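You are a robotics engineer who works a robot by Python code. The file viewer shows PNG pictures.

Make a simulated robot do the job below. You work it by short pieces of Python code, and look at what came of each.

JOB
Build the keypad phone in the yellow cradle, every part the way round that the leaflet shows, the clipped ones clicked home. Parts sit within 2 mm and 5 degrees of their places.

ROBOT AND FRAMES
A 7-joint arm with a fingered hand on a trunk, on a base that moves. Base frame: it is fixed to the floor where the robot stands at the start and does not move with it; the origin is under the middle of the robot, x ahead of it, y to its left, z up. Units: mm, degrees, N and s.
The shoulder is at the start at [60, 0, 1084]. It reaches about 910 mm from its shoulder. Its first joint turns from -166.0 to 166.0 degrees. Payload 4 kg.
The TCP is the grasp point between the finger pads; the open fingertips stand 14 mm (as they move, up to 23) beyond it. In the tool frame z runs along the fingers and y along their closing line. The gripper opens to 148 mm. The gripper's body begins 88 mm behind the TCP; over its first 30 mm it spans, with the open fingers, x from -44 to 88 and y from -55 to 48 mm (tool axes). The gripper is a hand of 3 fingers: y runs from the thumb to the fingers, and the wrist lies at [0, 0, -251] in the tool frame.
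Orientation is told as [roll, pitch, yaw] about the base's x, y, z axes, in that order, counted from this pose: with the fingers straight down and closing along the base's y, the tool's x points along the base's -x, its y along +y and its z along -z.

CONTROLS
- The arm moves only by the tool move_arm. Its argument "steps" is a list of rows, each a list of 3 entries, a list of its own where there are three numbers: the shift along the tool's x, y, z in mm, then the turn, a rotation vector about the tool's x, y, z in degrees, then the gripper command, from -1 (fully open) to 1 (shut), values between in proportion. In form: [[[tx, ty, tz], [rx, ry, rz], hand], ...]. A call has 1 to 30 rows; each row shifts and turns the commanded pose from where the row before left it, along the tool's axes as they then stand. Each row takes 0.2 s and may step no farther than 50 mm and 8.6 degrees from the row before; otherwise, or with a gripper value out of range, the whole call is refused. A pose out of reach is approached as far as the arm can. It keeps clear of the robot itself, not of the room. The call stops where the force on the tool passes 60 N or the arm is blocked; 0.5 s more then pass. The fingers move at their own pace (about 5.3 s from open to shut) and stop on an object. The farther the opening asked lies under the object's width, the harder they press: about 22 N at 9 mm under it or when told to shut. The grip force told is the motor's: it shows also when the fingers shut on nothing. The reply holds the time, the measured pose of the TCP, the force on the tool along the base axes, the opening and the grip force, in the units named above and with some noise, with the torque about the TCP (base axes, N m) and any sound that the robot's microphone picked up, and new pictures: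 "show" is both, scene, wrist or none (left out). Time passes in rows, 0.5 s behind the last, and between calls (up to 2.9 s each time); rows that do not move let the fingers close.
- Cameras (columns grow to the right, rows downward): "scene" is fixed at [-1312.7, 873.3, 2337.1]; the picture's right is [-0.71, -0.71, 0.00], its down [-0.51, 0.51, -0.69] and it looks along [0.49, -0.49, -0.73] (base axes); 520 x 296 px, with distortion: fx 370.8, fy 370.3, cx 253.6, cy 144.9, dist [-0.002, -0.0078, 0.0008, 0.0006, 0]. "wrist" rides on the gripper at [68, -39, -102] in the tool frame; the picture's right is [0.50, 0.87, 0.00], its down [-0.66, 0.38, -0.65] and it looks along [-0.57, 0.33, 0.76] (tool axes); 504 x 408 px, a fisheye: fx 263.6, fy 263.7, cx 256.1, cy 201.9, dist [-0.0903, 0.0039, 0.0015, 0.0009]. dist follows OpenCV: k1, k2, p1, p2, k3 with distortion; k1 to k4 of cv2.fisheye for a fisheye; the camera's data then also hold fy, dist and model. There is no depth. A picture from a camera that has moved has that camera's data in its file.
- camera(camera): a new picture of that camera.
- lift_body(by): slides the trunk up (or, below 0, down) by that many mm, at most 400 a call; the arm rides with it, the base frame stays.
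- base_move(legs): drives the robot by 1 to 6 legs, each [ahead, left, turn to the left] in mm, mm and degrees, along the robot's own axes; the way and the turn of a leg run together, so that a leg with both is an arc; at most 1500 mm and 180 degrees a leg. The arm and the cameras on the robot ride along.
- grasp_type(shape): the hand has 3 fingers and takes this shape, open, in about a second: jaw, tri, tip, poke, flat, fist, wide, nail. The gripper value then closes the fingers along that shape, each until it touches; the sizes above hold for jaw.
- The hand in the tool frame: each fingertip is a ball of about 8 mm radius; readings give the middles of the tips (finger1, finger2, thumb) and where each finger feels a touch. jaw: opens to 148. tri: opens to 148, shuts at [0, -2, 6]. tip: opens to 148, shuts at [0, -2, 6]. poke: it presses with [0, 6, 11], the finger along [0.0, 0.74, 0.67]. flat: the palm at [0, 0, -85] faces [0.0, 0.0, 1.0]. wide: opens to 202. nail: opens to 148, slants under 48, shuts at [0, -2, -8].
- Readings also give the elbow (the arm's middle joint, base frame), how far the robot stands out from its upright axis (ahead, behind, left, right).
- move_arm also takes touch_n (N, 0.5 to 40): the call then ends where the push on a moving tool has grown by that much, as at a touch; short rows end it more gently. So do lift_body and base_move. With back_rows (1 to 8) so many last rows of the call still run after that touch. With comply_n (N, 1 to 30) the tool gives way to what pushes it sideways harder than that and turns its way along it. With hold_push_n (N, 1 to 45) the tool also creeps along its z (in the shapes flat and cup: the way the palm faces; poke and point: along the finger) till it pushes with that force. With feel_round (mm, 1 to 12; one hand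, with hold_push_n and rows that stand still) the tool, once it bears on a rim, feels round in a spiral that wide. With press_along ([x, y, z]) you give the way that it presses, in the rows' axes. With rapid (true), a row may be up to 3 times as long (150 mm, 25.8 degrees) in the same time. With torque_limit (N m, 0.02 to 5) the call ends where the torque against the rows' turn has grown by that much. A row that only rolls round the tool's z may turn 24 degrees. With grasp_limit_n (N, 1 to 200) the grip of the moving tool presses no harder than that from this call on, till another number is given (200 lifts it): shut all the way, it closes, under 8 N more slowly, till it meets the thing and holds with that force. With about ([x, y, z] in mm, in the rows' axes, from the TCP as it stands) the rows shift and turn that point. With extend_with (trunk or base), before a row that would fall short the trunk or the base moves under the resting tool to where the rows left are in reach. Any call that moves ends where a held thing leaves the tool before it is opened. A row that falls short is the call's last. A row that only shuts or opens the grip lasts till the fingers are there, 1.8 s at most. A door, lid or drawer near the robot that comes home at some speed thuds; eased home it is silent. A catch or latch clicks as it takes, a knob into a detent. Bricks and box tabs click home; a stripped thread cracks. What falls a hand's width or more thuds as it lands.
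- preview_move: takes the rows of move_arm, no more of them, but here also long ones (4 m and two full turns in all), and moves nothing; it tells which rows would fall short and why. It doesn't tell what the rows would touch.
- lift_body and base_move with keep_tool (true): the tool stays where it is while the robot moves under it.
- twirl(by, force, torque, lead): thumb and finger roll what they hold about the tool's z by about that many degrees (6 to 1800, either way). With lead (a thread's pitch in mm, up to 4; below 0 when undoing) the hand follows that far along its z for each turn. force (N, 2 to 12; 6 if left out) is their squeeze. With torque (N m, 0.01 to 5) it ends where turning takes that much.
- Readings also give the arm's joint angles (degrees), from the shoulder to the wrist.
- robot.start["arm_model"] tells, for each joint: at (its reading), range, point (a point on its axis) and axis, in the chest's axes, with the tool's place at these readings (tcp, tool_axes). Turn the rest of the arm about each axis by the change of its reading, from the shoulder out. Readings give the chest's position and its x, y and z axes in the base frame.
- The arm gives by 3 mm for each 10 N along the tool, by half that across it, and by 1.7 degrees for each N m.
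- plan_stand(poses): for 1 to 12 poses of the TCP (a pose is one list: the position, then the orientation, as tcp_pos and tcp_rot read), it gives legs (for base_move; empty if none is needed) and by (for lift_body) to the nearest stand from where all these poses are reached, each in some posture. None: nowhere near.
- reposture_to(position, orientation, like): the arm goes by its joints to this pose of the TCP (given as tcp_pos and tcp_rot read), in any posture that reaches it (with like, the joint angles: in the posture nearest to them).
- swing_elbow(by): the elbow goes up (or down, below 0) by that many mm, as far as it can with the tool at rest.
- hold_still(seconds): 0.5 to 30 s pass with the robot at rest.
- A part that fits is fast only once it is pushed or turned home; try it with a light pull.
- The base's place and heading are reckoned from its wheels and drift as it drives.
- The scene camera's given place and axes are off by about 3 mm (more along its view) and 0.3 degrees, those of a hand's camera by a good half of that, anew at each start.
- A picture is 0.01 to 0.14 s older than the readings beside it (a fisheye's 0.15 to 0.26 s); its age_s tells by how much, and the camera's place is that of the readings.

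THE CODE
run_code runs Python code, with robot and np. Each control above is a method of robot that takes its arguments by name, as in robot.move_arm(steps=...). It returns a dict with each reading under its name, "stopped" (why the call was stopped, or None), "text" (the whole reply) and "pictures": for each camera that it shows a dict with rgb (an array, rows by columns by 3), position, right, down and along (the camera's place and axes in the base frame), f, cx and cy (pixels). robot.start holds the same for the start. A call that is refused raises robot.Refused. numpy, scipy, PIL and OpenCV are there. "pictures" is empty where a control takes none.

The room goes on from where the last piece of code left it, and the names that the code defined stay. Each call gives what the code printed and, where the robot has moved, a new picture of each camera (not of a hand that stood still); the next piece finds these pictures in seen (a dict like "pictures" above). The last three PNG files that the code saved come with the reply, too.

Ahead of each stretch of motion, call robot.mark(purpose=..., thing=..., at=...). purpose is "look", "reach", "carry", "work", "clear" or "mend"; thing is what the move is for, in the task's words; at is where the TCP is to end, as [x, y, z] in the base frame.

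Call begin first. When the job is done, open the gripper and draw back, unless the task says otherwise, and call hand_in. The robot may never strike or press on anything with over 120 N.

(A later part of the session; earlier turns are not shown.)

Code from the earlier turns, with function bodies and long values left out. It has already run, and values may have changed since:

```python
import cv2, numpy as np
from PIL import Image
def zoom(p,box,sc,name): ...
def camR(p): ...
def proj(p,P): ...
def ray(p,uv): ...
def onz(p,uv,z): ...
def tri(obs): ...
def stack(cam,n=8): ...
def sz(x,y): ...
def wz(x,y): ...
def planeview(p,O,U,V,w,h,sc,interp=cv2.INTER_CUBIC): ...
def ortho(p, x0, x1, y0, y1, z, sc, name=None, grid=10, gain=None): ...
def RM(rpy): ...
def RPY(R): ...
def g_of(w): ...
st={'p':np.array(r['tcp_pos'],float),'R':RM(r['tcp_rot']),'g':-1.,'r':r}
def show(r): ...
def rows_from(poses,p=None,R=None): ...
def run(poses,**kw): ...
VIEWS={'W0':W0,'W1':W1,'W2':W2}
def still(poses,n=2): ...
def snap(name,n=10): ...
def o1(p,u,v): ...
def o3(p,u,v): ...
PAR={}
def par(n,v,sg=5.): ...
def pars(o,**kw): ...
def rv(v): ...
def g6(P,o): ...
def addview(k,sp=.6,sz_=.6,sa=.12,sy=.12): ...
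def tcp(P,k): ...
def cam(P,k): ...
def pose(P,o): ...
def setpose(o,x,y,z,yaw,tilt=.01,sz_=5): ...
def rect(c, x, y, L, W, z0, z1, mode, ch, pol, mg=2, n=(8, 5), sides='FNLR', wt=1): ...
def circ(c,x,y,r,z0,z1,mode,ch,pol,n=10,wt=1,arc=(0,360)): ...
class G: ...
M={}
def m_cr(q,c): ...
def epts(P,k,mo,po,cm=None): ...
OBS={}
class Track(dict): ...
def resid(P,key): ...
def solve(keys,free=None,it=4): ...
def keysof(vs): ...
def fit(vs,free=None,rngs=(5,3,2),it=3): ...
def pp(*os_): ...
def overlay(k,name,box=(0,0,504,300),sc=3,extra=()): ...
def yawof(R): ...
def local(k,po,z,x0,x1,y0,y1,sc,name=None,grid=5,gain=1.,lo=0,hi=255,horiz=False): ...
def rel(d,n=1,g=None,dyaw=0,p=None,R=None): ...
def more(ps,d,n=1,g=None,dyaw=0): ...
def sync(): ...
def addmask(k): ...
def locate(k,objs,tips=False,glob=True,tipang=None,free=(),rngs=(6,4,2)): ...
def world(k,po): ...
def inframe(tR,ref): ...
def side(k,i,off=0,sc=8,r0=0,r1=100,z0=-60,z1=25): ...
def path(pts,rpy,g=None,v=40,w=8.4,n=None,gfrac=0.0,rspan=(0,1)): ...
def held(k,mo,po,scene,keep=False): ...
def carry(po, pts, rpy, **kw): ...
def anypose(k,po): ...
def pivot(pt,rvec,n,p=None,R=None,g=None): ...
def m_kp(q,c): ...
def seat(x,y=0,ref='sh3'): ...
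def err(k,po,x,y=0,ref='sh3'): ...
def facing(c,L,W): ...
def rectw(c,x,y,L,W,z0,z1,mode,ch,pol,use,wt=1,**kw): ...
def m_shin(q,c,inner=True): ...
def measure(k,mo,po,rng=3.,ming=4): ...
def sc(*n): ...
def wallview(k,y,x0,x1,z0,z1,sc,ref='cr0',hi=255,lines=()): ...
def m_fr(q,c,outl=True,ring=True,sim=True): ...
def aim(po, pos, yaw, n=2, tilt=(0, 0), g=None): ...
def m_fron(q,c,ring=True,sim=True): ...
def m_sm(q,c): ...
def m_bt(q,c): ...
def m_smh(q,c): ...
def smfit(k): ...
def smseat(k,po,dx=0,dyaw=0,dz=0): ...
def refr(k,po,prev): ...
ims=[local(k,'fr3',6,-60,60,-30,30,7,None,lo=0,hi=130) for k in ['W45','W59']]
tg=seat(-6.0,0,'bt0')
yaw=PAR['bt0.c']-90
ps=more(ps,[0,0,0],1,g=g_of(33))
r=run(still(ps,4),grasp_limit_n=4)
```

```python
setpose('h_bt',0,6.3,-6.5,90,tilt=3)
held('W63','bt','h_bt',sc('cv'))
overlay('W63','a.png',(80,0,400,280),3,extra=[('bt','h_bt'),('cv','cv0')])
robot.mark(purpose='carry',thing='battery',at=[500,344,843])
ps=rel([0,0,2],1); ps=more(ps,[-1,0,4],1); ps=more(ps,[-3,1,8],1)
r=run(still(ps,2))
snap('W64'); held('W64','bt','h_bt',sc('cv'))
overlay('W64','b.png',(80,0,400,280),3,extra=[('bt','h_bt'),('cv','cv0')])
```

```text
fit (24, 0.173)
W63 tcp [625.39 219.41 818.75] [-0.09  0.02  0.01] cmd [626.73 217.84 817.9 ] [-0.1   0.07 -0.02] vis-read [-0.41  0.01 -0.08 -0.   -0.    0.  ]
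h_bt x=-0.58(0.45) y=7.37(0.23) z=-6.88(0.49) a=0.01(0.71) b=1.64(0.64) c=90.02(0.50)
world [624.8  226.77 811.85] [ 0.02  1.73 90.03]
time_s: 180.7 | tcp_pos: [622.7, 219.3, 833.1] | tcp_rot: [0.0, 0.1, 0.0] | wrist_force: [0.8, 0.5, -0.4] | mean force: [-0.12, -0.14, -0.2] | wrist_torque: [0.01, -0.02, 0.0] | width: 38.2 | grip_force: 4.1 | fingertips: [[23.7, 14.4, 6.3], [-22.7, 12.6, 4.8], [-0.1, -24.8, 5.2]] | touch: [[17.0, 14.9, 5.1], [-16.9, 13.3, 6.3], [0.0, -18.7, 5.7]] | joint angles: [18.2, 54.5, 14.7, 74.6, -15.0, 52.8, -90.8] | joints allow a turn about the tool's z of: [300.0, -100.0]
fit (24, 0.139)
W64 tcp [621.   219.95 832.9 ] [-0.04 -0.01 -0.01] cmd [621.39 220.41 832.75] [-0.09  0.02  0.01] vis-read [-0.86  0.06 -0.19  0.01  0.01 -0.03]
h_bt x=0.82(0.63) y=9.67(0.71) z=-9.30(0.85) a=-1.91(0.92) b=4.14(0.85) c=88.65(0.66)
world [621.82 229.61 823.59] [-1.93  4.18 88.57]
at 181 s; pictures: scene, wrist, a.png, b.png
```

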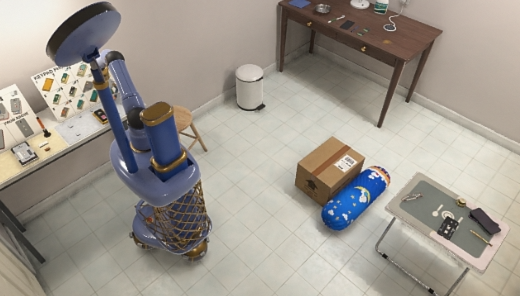

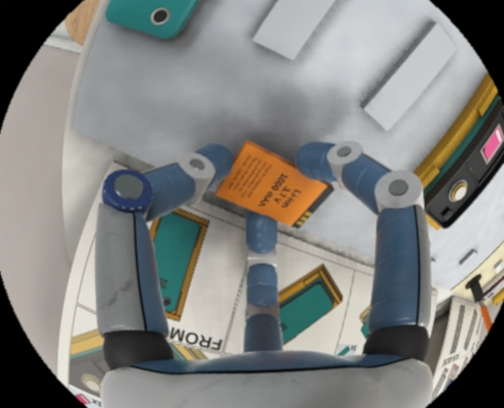

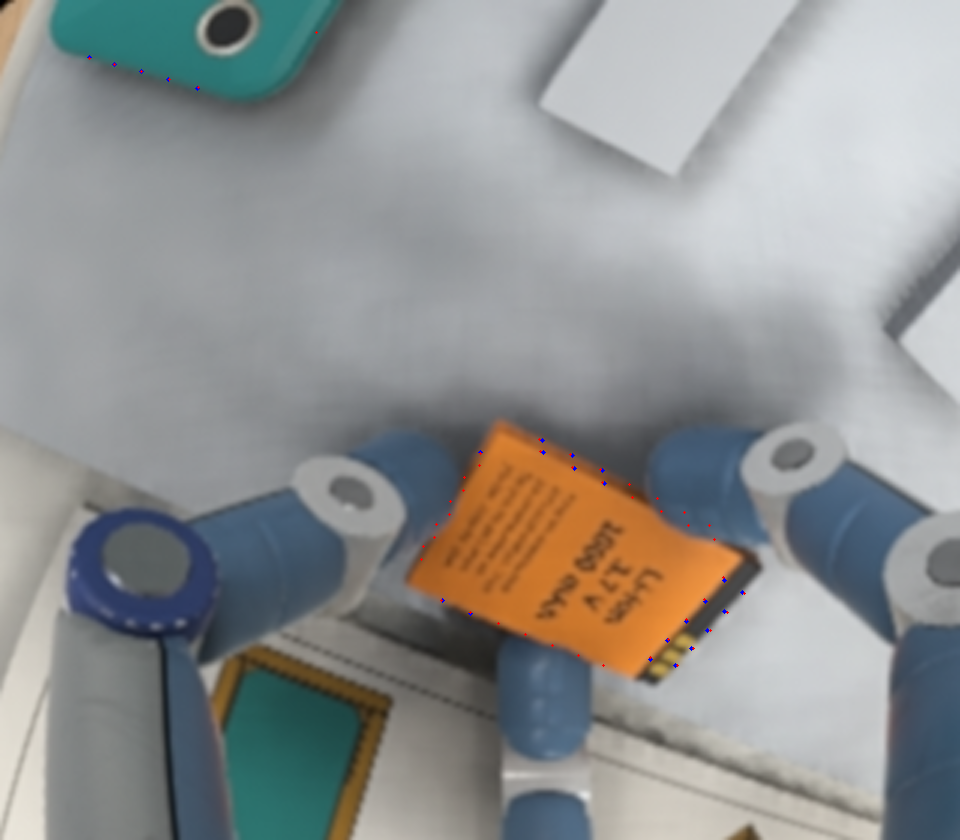

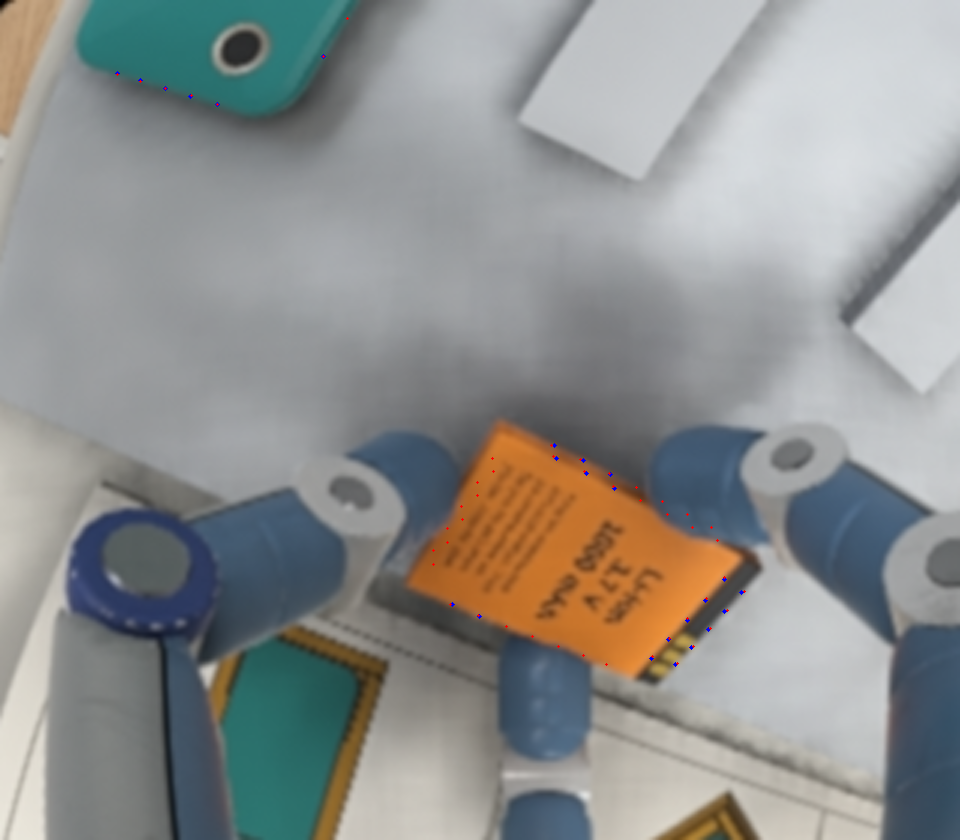

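```python
def m_bth(q,c):
    f=facing(c,q.L,q.W); b=''.join(a for a in'FNLR' if a not in f)
    return rect(c,-q.e/2,0,q.L-q.e,q.W,0,q.H,'sil','RB',-1,mg=2.2,n=(14,12),sides='NLR')+rect(c,-q.e/2,0,q.L-q.e,q.W,0,q.H,'top','R',-1,mg=3,n=(7,5),sides='F')+rectw(c,-q.e/2,0,q.L-q.e,q.W,0,q.H,'top','R',-1,f,wt=.5,mg=3,n=(10,5),sides='NLR')+rectw(c,0,0,q.L,q.W,0,q.H,'top','B',1,b,mg=4,n=(7,5),sides='F')
M['bt_h']=m_bth
setpose('h_bt',-.58,7.37,-6.88,90,tilt=2)
try:
    held('W64','bt_h','h_bt',sc('cv'))
except Exception as e: print('E',e); setpose('h_bt',-.58,7.37,-6.88,90,tilt=2)
BX=-20.5
tgb=seat(BX-1.0,0,'fr4')
robot.mark(purpose='carry',thing='battery',at=[float(tgb[0]-7.4),float(tgb[1]),843])
ps=carry('h_bt',[[600,235,865],[tgb[0]+10,tgb[1]-30,875],[tgb[0],tgb[1],841]],[0,0,-90],v=30,w=8)
print(len(ps),[np.round(p[0]) for p in ps])
r=run(still(ps,3))
snap('W65'); held('W65','bt_h','h_bt',sc('cr')); err('W65','h_bt',BX,0,'fr4')
overlay('W65','a.png',(80,0,480,340),3,extra=[('bt_h','h_bt'),('cr','cr0'),('fr_on2','fr4')])
```

```text
fit (36, 0.112)
W64 tcp [621.   219.95 832.9 ] [-0.04 -0.01 -0.01] cmd [621.39 220.41 832.75] [-0.09  0.02  0.01] vis-read [-0.86  0.06 -0.19  0.01  0.01 -0.03]
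h_bt x=-0.37(0.24) y=7.41(0.19) z=-7.02(0.36) a=-0.37(0.44) b=1.44(0.34) c=89.54(0.24)
world [620.63 227.35 825.88] [-0.38  1.48 89.52]
14 [array([615., 222., 840.]), array([608., 227., 847.]), array([599., 234., 854.]), array([588., 242., 859.]), array([577., 251., 863.]), array([566., 261., 866.]), array([554., 272., 868.]), array([543., 284., 869.]), array([533., 295., 868.]), array([523., 307., 867.]), array([514., 318., 864.]), array([508., 328., 859.]), array([502., 337., 854.]), array([500., 344., 848.])]
time_s: 184.2 | tcp_pos: [500.0, 341.6, 848.1] | tcp_rot: [0.5, 0.0, -90.0] | wrist_force: [-0.1, -0.2, 0.2] | mean force: [-0.05, -0.16, -0.45] | wrist_torque: [-0.03, 0.01, 0.0] | width: 38.3 | grip_force: 3.6 | fingertips: [[22.5, 14.8, 5.2], [-22.9, 13.0, 6.0], [-0.1, -24.8, 5.2]] | touch: [[17.0, 14.0, 4.9], [-17.5, 12.7, 6.3], [0.3, -18.4, 5.0]] | joint angles: [-8.1, 34.6, -5.6, 110.0, 5.2, 35.1, -1.0] | joints allow a turn about the tool's z of: [220.0, -230.0]
fit (49, 0.095)
W65 tcp [500.9  342.98 845.61] [  0.39  -0.12 -90.23] cmd [499.63 343.87 848.02] [  0.   0. -90.] vis-read [ 0.22  0.15 -2.37 -0.    0.07 -0.19]
h_bt x=0.05(0.26) y=8.01(0.19) z=-7.43(0.38) a=0.96(0.45) b=1.54(0.37) c=89.33(0.26)
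world [508.96 342.88 838.23] [ 0.85  1.15 -0.89]
to go [-0.93  1.36] dyaw 0.82 height over shell bottom 20.18 tilt [0.85 1.15]
at 184 s; pictures: scene, wrist, a.png
```

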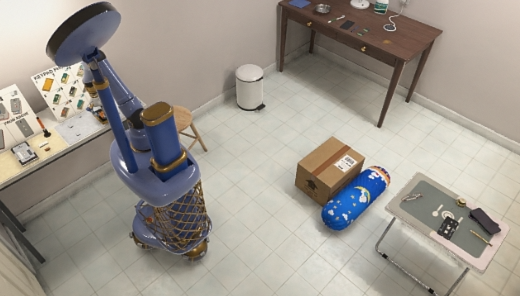

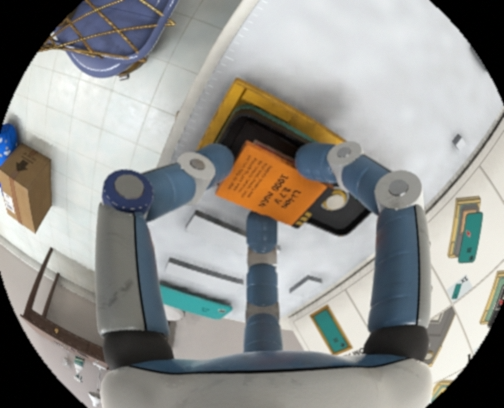

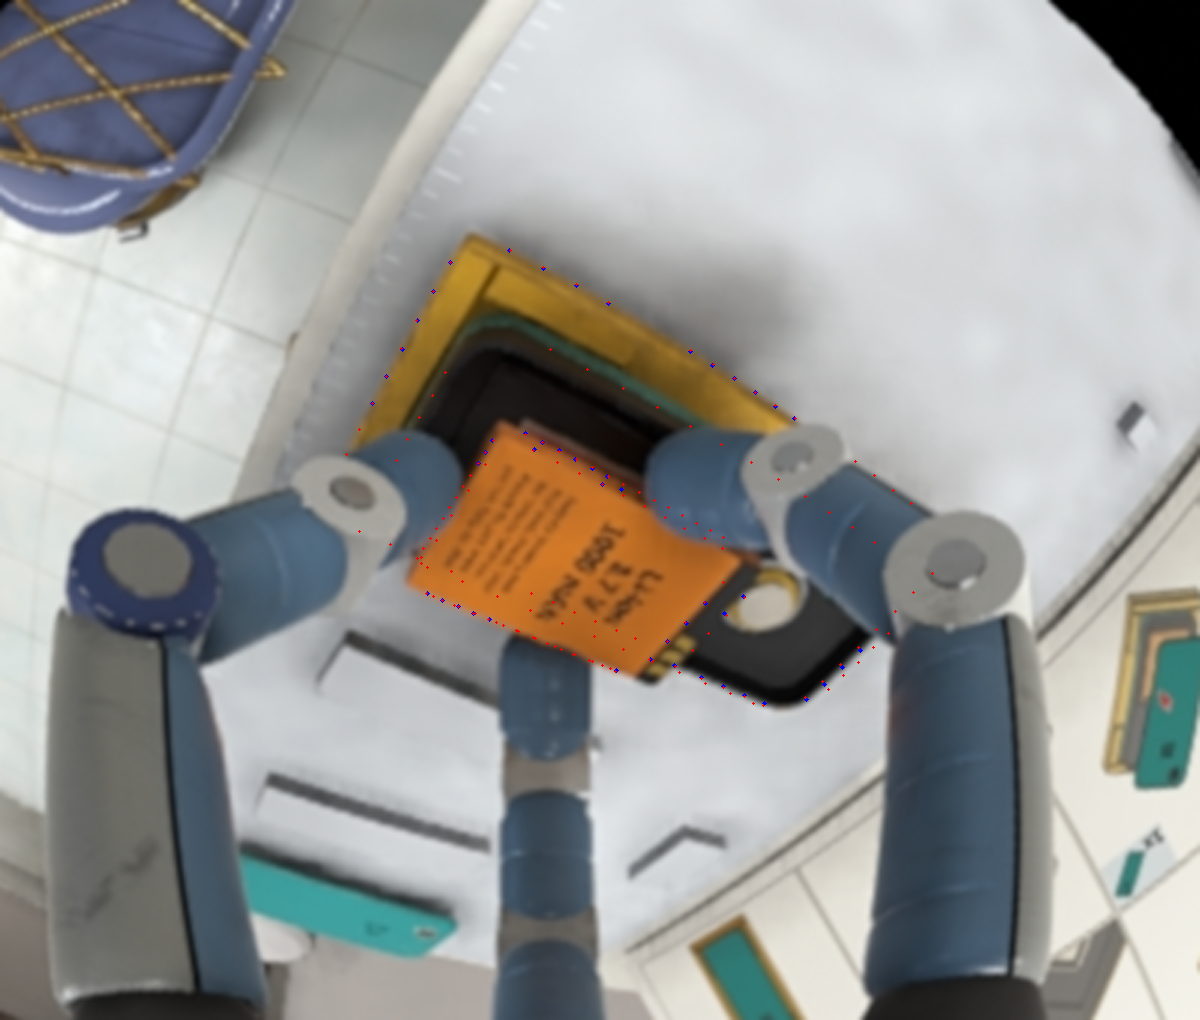

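```python
import matplotlib
matplotlib.use('Agg')
import matplotlib.pyplot as plt
print('ok')
```

```text
Traceback (most recent call last):
  File "code91", line 1, in <module>
    import matplotlib
ModuleNotFoundError: No module named 'matplotlib'
at 184 s; pictures: none, as the robot has not moved
```

```python
for k in list(VIEWS)[30:]:
    try:
        c=cam(PAR,k); print(k,np.round(c['position']-[528.6,344.2,818]),np.round(c['along'],2),[o for o in OBS.get(k,VIEWS[k].get('obs',[]))])
    except Exception as e: print(k,'-')
print({k:round(float(PAR[k]),2) for k in PAR if k.startswith('fr')})
```

```text
W30 [-72. -13.  98.] [ 0.29 -0.59 -0.75] [('cr', 'cr0'), ('cv', 'cv0'), ('kp', 'kp1'), ('sh_rim', 'sh4'), ('dp_in', 'dp2'), ('bd', 'h_bd')]
W31 [-72. -13. 100.] [ 0.29 -0.59 -0.75] [('cr', 'cr0'), ('cv', 'cv0'), ('kp', 'kp1'), ('sh_rim', 'sh4'), ('dp_in', 'dp2'), ('bd', 'h_bd')]
W32 [-72. -13. 100.] [ 0.29 -0.59 -0.75] [('cr', 'cr0'), ('cv', 'cv0'), ('kp', 'kp1'), ('sh_rim', 'sh4'), ('dp_in', 'dp2'), ('bd', 'h_bd'), ('fr', 'fr1')]
W33 [-71.  68. 109.] [ 0.33 -0.58 -0.75] [('cr', 'cr0'), ('cv', 'cv0'), ('kp', 'kp1'), ('sh_rim', 'sh4'), ('dp_in', 'dp2'), ('bd', 'h_bd'), ('fr', 'fr1')]
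W34 [-73.  70. 102.] [ 0.33 -0.58 -0.75] [('cr', 'cr0'), ('cv', 'cv0'), ('sh_rim', 'sh4'), ('bd', 'h_bd')]
W35 [-73.  69. 112.] [ 0.33 -0.58 -0.75] [('cr', 'cr0'), ('cv', 'cv0'), ('sh_rim', 'sh4'), ('bd_in', 'bd1'), ('fr', 'fr1')]
W36 [-70. -83. 113.] [ 0.32 -0.57 -0.76] [('cr', 'cr0'), ('cv', 'cv0'), ('sh_rim', 'sh4'), ('bd_in', 'bd1'), ('fr', 'fr1'), ('sp', 'sp0'), ('sm', 'sm0')]
W37 [-69. -85.  94.] [ 0.33 -0.57 -0.75] [('cr', 'cr0'), ('cv', 'cv0'), ('sh_rim', 'sh4'), ('fr', 'h_fr')]
W38 [-72.  69. 110.] [ 0.33 -0.57 -0.75] [('cr', 'cr0'), ('cv', 'cv0'), ('sh_rim', 'sh5'), ('fr', 'h_fr')]
W39 [-72.  71. 104.] [ 0.34 -0.58 -0.74] [('cr', 'cr0'), ('cv', 'cv0'), ('fr', 'h_fr')]
W40 [-71.  70. 105.] [ 0.33 -0.58 -0.75] [('cr', 'cr0'), ('cv', 'cv0'), ('fr', 'h_fr')]
W41 [-70.  70. 120.] [ 0.32 -0.58 -0.75] [('cr', 'cr0'), ('cv', 'cv0'), ('fr_on', 'fr2'), ('bt', 'bt0')]
W42 [-46.  63. 123.] [ 0.32 -0.58 -0.75] [('cr', 'cr0'), ('cv', 'cv0'), ('fr_on', 'fr3'), ('bt', 'bt0')]
W43 [  -3. -224.  100.] [ 0.66  0.   -0.75] [('cv', 'cv0'), ('sp', 'sp0'), ('sm', 'sm0')]
W44 [  -4. -223.   84.] [ 0.66  0.01 -0.75] []
W45 [-52.  -3. 123.] [ 0.66 -0.   -0.75] [('cr', 'cr0'), ('fr_on', 'fr3')]
W46 [-52.  -3. 106.] [ 0.66  0.   -0.75] [('cr', 'cr0'), ('fr_on', 'fr3')]
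W47 [-53.  -2. 120.] [ 0.66  0.   -0.75] [('cr', 'cr0'), ('fr_on', 'fr3')]
W48 [  19. -200.  101.] [ 0.62  0.21 -0.75] [('cv', 'cv0'), ('sm', 'sm0'), ('bt', 'bt0'), ('sm_h', 'sm0')]
W49 [  24. -206.   84.] [ 0.61  0.27 -0.75] []
W50 [  25. -206.   83.] [ 0.6   0.28 -0.75] [('cv', 'cv0'), ('bt', 'bt0'), ('sm', 'h_sm')]
W51 [  25. -206.   90.] [ 0.6   0.28 -0.75] [('cv', 'cv0'), ('bt', 'bt0'), ('sm', 'h_sm')]
W52 [-97. -11. 120.] [ 0.65  0.07 -0.75] [('cr', 'cr0'), ('fr_on', 'fr3')]
W53 [-94.  -1. 108.] [ 0.65 -0.02 -0.76] []
W54 [-96.  -3. 107.] [ 0.66  0.   -0.75] []
W55 [-97.  -3. 118.] [ 0.66  0.   -0.75] []
W56 [-135.   -3.  104.] [ 0.66  0.   -0.76] []
W57 [-105.  -10.  125.] [ 0.65  0.04 -0.75] []
W58 [-125.   -3.  115.] [ 0.66  0.01 -0.75] []
W59 [-118.   -8.  128.] [ 0.66  0.02 -0.75] []
W60 [  31. -170.  115.] [ 0.57  0.33 -0.75] [('cv', 'cv0'), ('bt', 'bt0'), ('cr', 'cr0')]
W61 -
W62 [  32. -169.  102.] [ 0.57  0.33 -0.75] [('bt', 'bt0')]
W63 [  30. -167.  101.] [ 0.57  0.33 -0.75] [('cv', 'cv0'), ('bt', 'h_bt')]
W64 [  25. -167.  115.] [ 0.57  0.33 -0.75] [('cv', 'cv0'), ('bt_h', 'h_bt')]
W65 [-71.  66. 127.] [ 0.34 -0.57 -0.75] [('cr', 'cr0'), ('bt_h', 'h_bt')]
{'fr.L': 109.74, 'fr.W': 46.09, 'fr.H': 10.17, 'fr0.x': 529.15, 'fr0.y': 191.08, 'fr0.z': 807.67, 'fr0.a': -0.0, 'fr0.b': 0.0, 'fr0.c': -1.38, 'fr.rx': 26.72, 'fr.ro': 10.25, 'fr.ri': 8.13, 'fr.rz': 4.44, 'fr.hx': -23.51, 'fr.hL': 30.06, 'fr.hW': 20.07, 'fr.hz': 3.37, 'fr.wL': 20.25, 'fr.wW': 12.15, 'fr.fz': 2.71, 'fr1.x': 529.23, 'fr1.y': 190.63, 'fr1.z': 807.77, 'fr1.a': 0.0, 'fr1.b': 0.0, 'fr1.c': -0.67, 'fr2.x': 528.35, 'fr2.y': 344.0, 'fr2.z': 818.64, 'fr2.a': 1.21, 'fr2.b': -0.03, 'fr2.c': -0.03, 'fr3.x': 528.69, 'fr3.y': 344.21, 'fr3.z': 817.85, 'fr3.a': 1.1, 'fr3.b': 0.37, 'fr3.c': 0.07, 'fr4.x':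 528.54, 'fr4.y': 344.21, 'fr4.z': 818.05, 'fr4.a': 1.06, 'fr4.b': 0.38, 'fr4.c': -0.07}
at 184 s; pictures: none, as the robot has not moved
```

```python
ims=[]
for k,po in [('W36','fr1'),('W41','fr2'),('W42','fr3'),('W46','fr3'),('W47','fr3')]:
    ims.append(local(k,po,5,-58,14,-25,25,8,None,lo=10,hi=90))
Image.fromarray(np.concatenate(ims[:3],1)).save('a.png'); Image.fromarray(np.concatenate(ims[3:],1)).save('b.png')
```

```text
at 184 s; pictures: a.png, b.png
```

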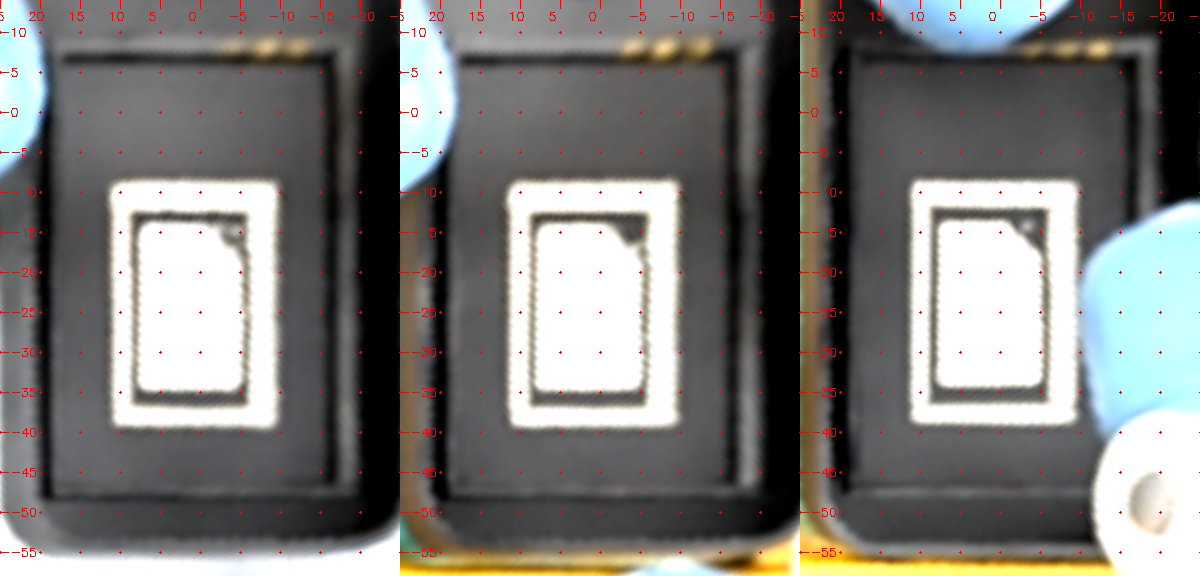

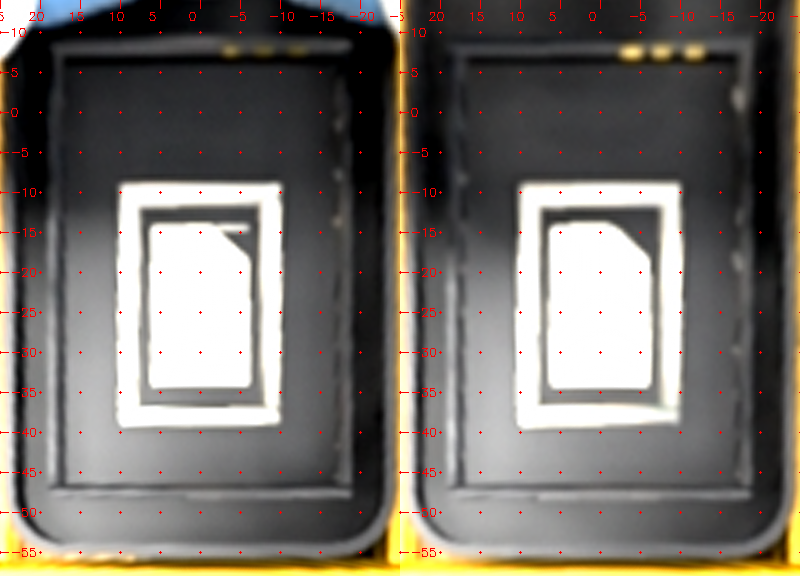

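```python
setpose('h_bt',-.37,7.41,-7.0,89.55,tilt=2); PAR['h_bt.b']=1.44
BX=-19.8
tgb=seat(BX-0.7,0,'fr4')
ps=aim('h_bt',[tgb[0],tgb[1],836.6],0,n=2,tilt=(0,1.44))
ps=more(ps,[0,0,-2.4],4)
r=run(still(ps,2),touch_n=1.5)
snap('W66'); locate('W66',sc('cr'),glob=False); err('W66','h_bt',BX,0,'fr4')
overlay('W66','a.png',(120,60,420,280),4,extra=[('bt_h','h_bt')])
```

```text
time_s: 186.0 | tcp_pos: [501.0, 344.2, 842.3] | tcp_rot: [0.0, 0.2, -89.4] | wrist_force: [0.4, 0.3, 0.1] | mean force: [0.2, -0.23, 0.26] | wrist_torque: [-0.04, 0.02, -0.03] | width: 38.1 | grip_force: 4.1 | fingertips: [[22.5, 14.8, 5.2], [-22.9, 13.0, 6.0], [-0.1, -24.8, 5.2]] | touch: [[16.9, 13.8, 5.3], [-18.2, 12.7, 6.9], [0.1, -19.1, 5.9]] | joint angles: [-7.7, 35.4, -5.1, 109.7, 5.4, 35.0, -1.7] | joints allow a turn about the tool's z of: [220.0, -220.0]
fit (25, 0.143)
W66 tcp [500.85 344.29 839.88] [ -0.03   0.19 -89.76] cmd [500.63 343.81 841.2 ] [  0.     0.   -89.55] vis-read [-0.21 -0.52 -3.03 -0.02  0.08 -0.3 ]
to go [ 0.48 -0.47] dyaw 0.14 height over shell bottom 14.83 tilt [0.19 1.47]
at 186 s; pictures: scene, wrist, a.png
```

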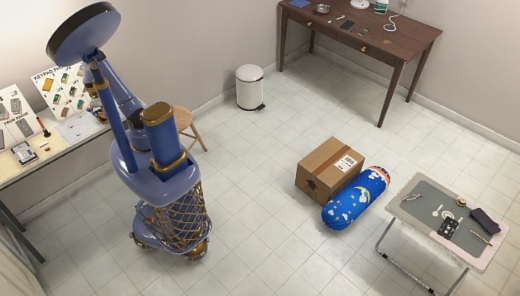

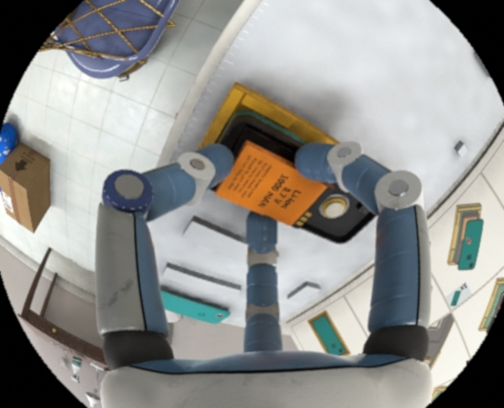

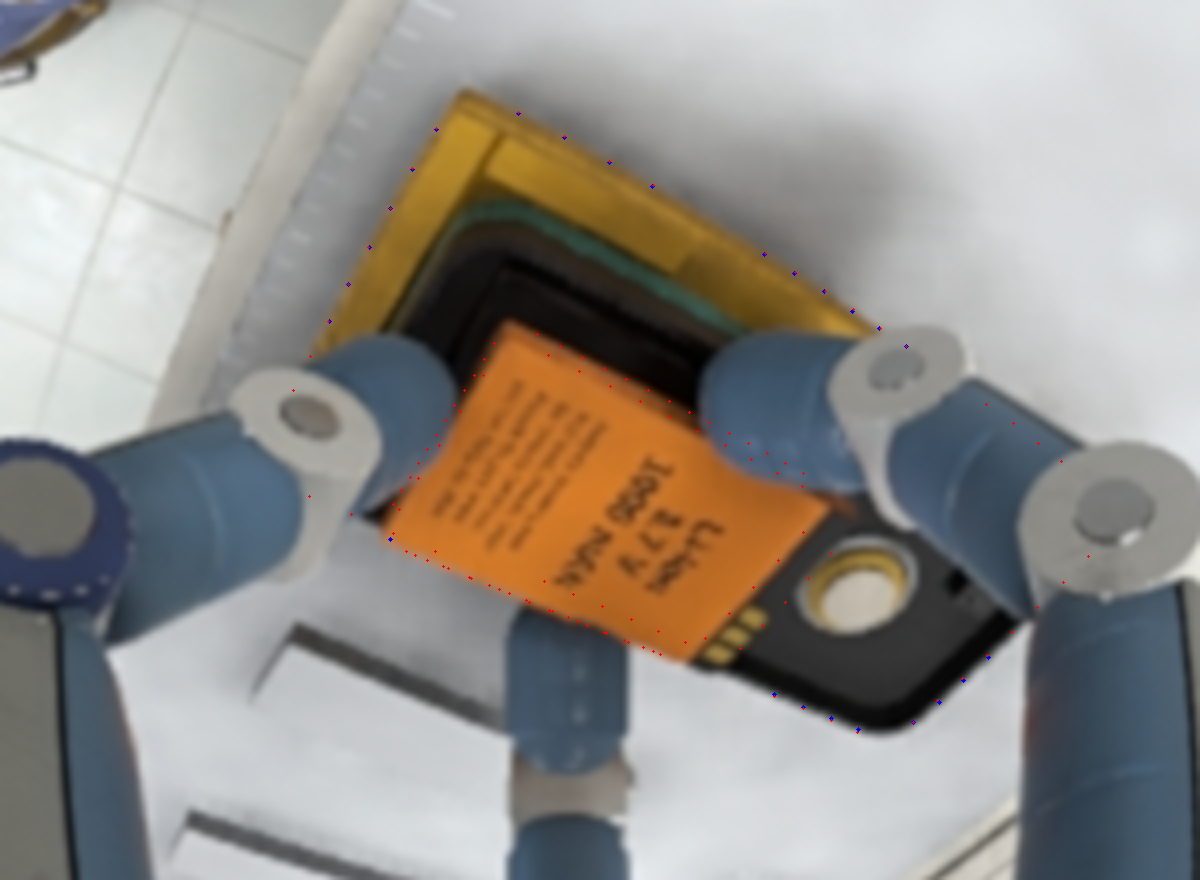

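```python
def m_crn(q,c):
    o=rect(c,0,0,q.L,q.W,0,q.ht,'sil','B',1,mg=4,n=(0,12),sides='N')+rect(c,0,0,q.G,q.W,0,q.hb,'sil','B',1,mg=8,n=(8,0),sides='L')
    for sg in(1,-1): o+=rect(c,sg*(q.L+q.G)/4,0,(q.L-q.G)/2,q.W,0,q.ht,'sil','B',1,mg=5,n=(6,0),sides='L')
    return o
M['cr_n']=m_crn
for k in ['W65','W66']:
    for a in [a for a in PAR if a.startswith(k+'.')]: PAR[a]=0.
    locate(k,[('cr_n','cr0'),('fr_on2','fr3'),('cv','cv0')],glob=False); err(k,'h_bt',BX,0,'fr3')
overlay('W66','a.png',(120,60,420,340),4,extra=[('bt_h','h_bt')])
```

```text
fit (61, 0.095)
W65 tcp [500.84 343.53 847.45] [  0.41  -0.23 -90.07] cmd [499.63 343.87 848.02] [  0.   0. -90.] vis-read [ 0.16  0.7  -0.52 -0.12  0.05 -0.03]
to go [0.6  0.33] dyaw 0.59 height over shell bottom 22.65 tilt [-0.23  1.03]
fit (59, 0.09)
W66 tcp [500.74 345.06 842.54] [  0.07   0.07 -89.55] cmd [500.63 343.81 841.2 ] [  0.     0.   -89.55] vis-read [-0.32  0.26 -0.37 -0.14 -0.02 -0.08]
to go [ 0.74 -1.32] dyaw 0.06 height over shell bottom 17.69 tilt [0.07 1.37]
at 186 s; pictures: a.png
```

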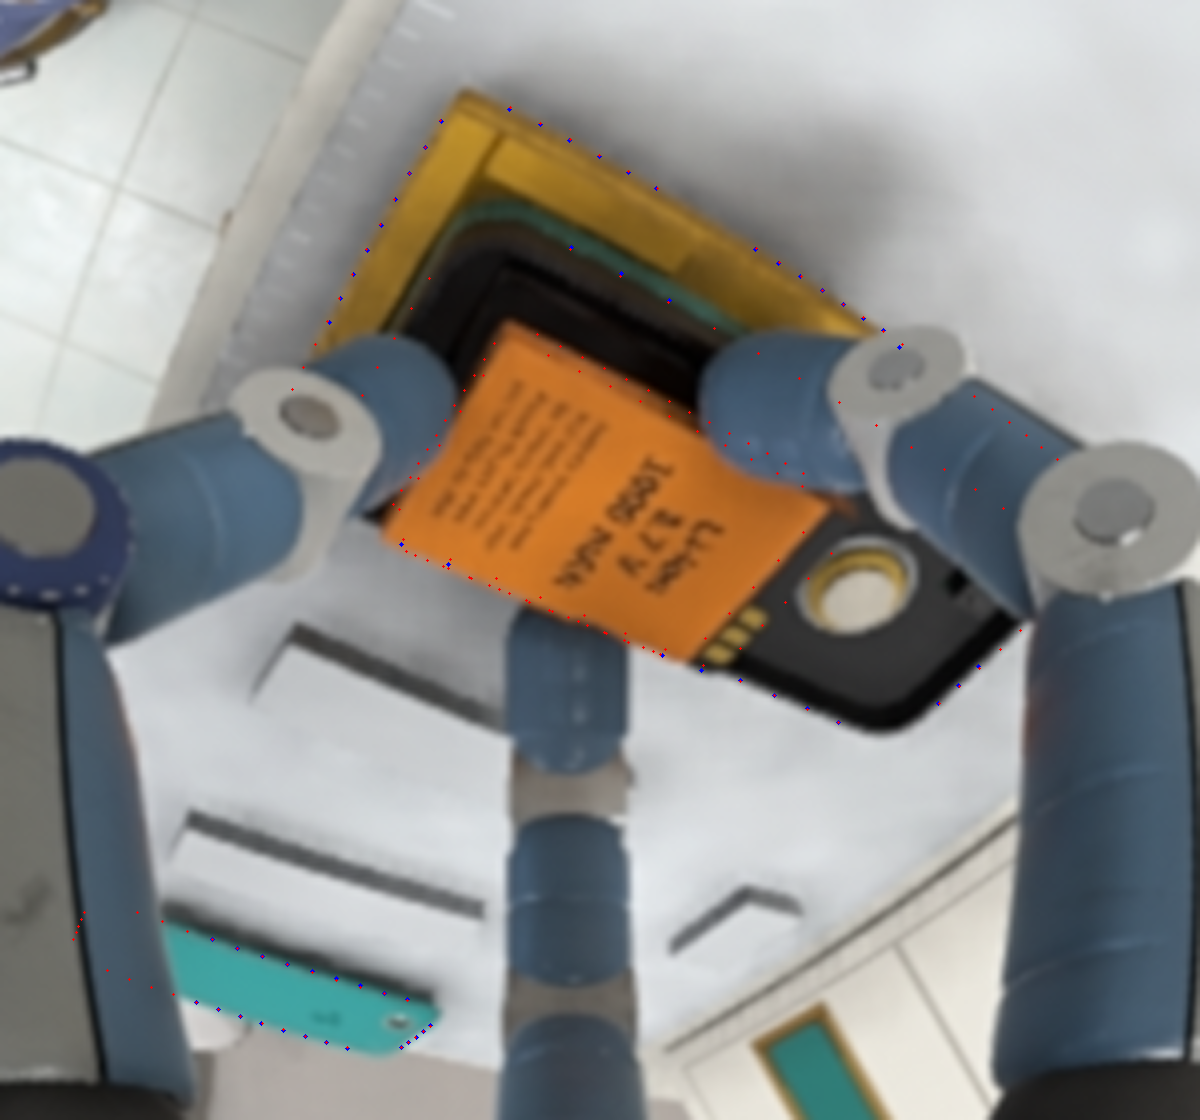

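```python
SC2=[('cr_n','cr0'),('fr_on2','fr3'),('cv','cv0')]
ps=rel([0,-1.1,-0.3],1); ps=more(ps,[0,0,-3.0],5)
r=run(still(ps,2),touch_n=1.5)
robot.hold_still(seconds=0.5)
snap('W67'); locate('W67',SC2,glob=False); err('W67','h_bt',BX,0,'fr3')
overlay('W67','a.png',(120,60,420,340),4,extra=[('bt_h','h_bt')])
```

```text
time_s: 187.1 | tcp_pos: [501.5, 342.8, 841.7] | tcp_rot: [0.0, 0.2, -89.4] | wrist_force: [-0.2, 0.4, 1.1] | wrist_torque: [-0.02, 0.01, -0.01] | width: 38.2 | grip_force: 4.1 | fingertips: [[22.5, 14.8, 5.2], [-23.1, 13.2, 6.1], [-0.1, -24.8, 5.2]] | touch: [[17.2, 13.5, 4.6], [-18.3, 12.7, 8.0], [0.4, -20.0, 5.8]] | joint angles: [-7.5, 35.5, -5.0, 109.7, 5.4, 35.0, -1.8] | joints allow a turn about the tool's z of: [220.0, -220.0] | stopped in row 3: the force on the tool changed by as much as was asked; the commanded pose now lies on the row's line, as far along as the tool got
fit (57, 0.097)
W67 tcp [500.87 343.84 842.38] [  0.03   0.06 -89.52] cmd [501.5 342.8 841.7] [  0.    0.2 -89.4] vis-read [ 0.15  0.37  0.26 -0.09  0.02 -0.06]
to go [ 0.61 -0.09] dyaw 0.04 height over shell bottom 17.53 tilt [0.06 1.41]
at 188 s; pictures: scene, wrist, a.png
```

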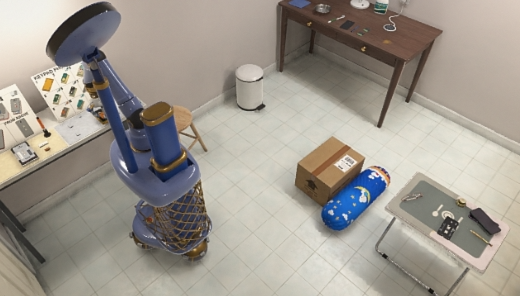

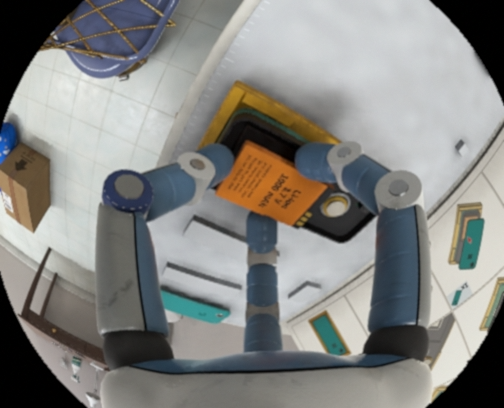

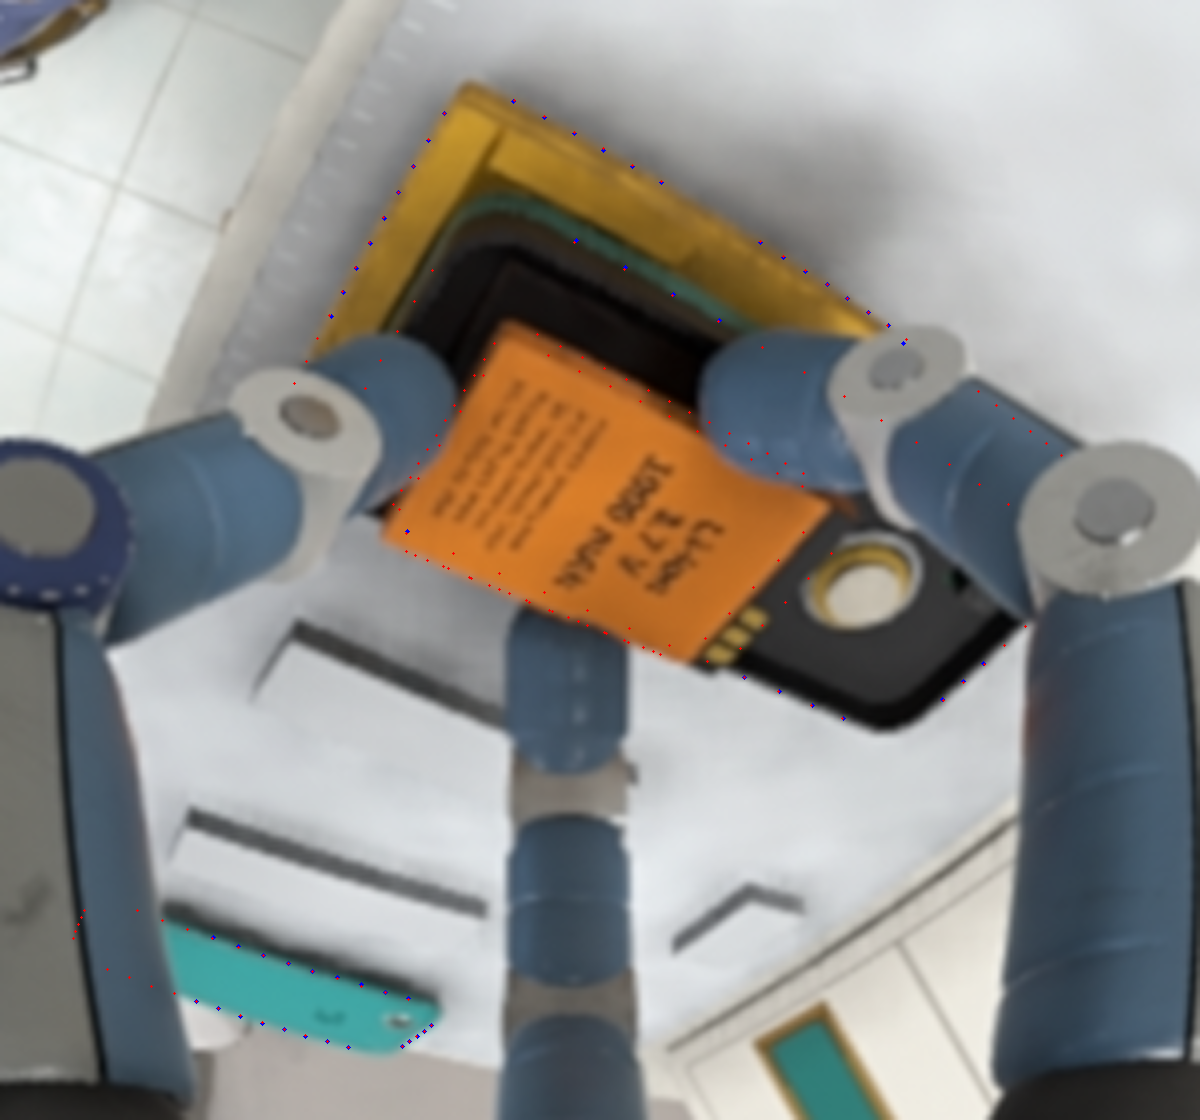

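```python
robot.mark(purpose='clear',thing='battery',at=[float(st['p'][0]),float(st['p'][1]),843.0])
ps=rel([0,0,0.5],1,g=g_of(47))
r=run(still(ps,4))
snap('W68'); locate('W68',SC2,glob=False)
t=seat(BX,0,'fr3'); setpose('bt1',t[0],t[1],821.6,0,tilt=4)
overlay('W68','a.png',(120,60,420,340),4,extra=[('bt_h','bt1')])
```

```text
time_s: 189.5 | tcp_pos: [501.1, 342.5, 842.1] | tcp_rot: [0.0, 0.2, -89.4] | wrist_force: [0.0, -1.1, -0.2] | mean force: [0.05, -0.06, -0.07] | wrist_torque: [0.0, -0.01, 0.01] | width: 47.2 | grip_force: 0.1 | fingertips: [[27.0, 15.7, 6.3], [-27.4, 16.5, 6.4], [0.3, -31.8, 5.9]] | joint angles: [-7.5, 35.3, -5.0, 109.8, 5.5, 35.0, -1.9] | joints allow a turn about the tool's z of: [220.0, -220.0]
fit (58, 0.095)
W68 tcp [500.63 343.58 842.89] [ -0.03   0.13 -89.5 ] cmd [500.87 343.84 842.88] [  0.03   0.06 -89.52] vis-read [ 0.27  0.43  0.34 -0.04  0.07 -0.04]
at 190 s; pictures: scene, wrist, a.png
```

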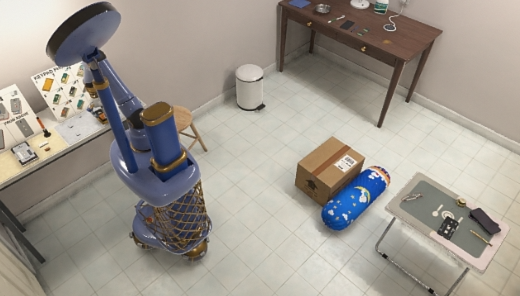

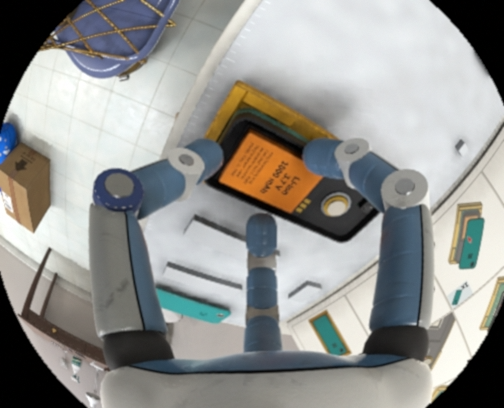

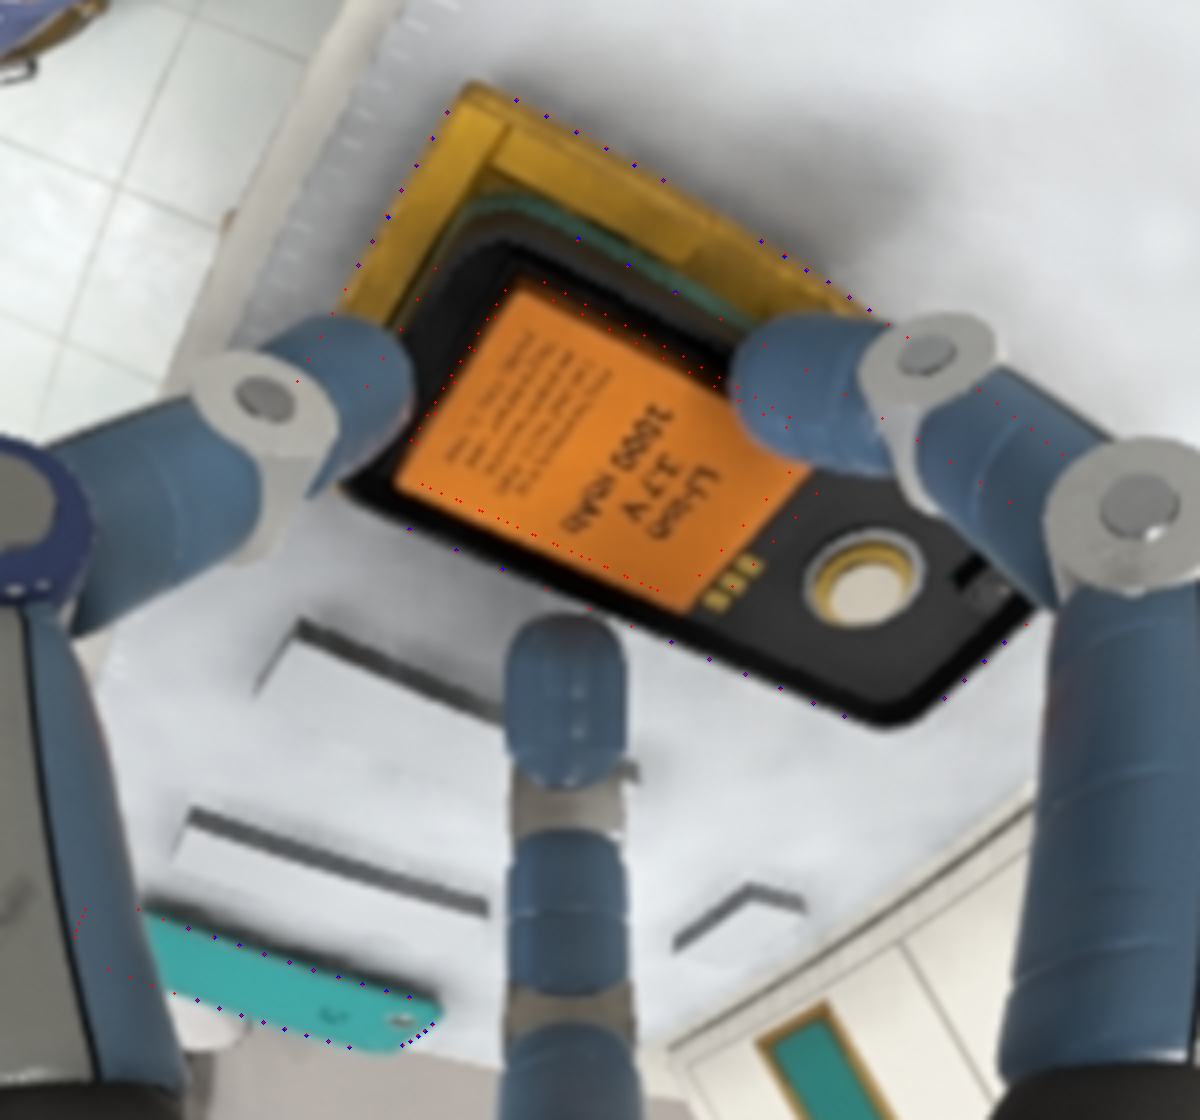

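```python
def m_btin(q,c):
    return rect(c,-q.e/2,0,q.L-q.e,q.W,0,q.H,'top','R',-1,mg=2.5,n=(12,10))
M['bt_in']=m_btin
locate('W68',SC2+[('bt_in','bt1')],glob=False,free={'bt1'})
pp('bt1'); print(inframe(pose(PAR,'bt1'),'fr3'))
overlay('W68','a.png',(190,100,370,250),6)
Image.fromarray(np.concatenate([local('W68','fr3',8,-58,20,-28,28,9,None,lo=0,hi=110),local('W68','fr3',8,-58,20,-28,28,9,None)],1)).save('b.png')
# the same model on the battery at its stand, as a check on the model's bias
setpose('btx',PAR['bt0.x'],PAR['bt0.y'],PAR['bt0.z'],PAR['bt0.c'],tilt=4)
for k in ['W60','W62']:
    o=OBS[k]; OBS[k]=[('bt_in','btx')]; fit([k],free={'btx'},rngs=(3,2)); pp('btx'); OBS[k]=o
```

```text
fit (95, 0.082)
W68 tcp [500.62 343.58 842.88] [ -0.03   0.13 -89.5 ] cmd [500.87 343.84 842.88] [  0.03   0.06 -89.52] vis-read [ 0.27  0.43  0.34 -0.04  0.07 -0.04]
bt1 x=507.89(0.16) y=345.65(0.23) z=826.80(0.37) a=1.38(0.33) b=0.82(0.36) c=-0.43(0.19)
(array([-20.85,   1.64,   8.78]), array([ 0.29,  0.45, -0.5 ]))
fit (38, 0.142)
btx x=625.98(0.25) y=223.55(0.16) z=810.74(0.41) a=0.81(0.40) b=-0.56(0.49) c=90.06(0.28)
fit (36, 0.074)
btx x=625.94(0.21) y=223.25(0.12) z=811.08(0.28) a=1.24(0.29) b=-0.04(0.35) c=89.66(0.18)
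at 190 s; pictures: a.png, b.png
```

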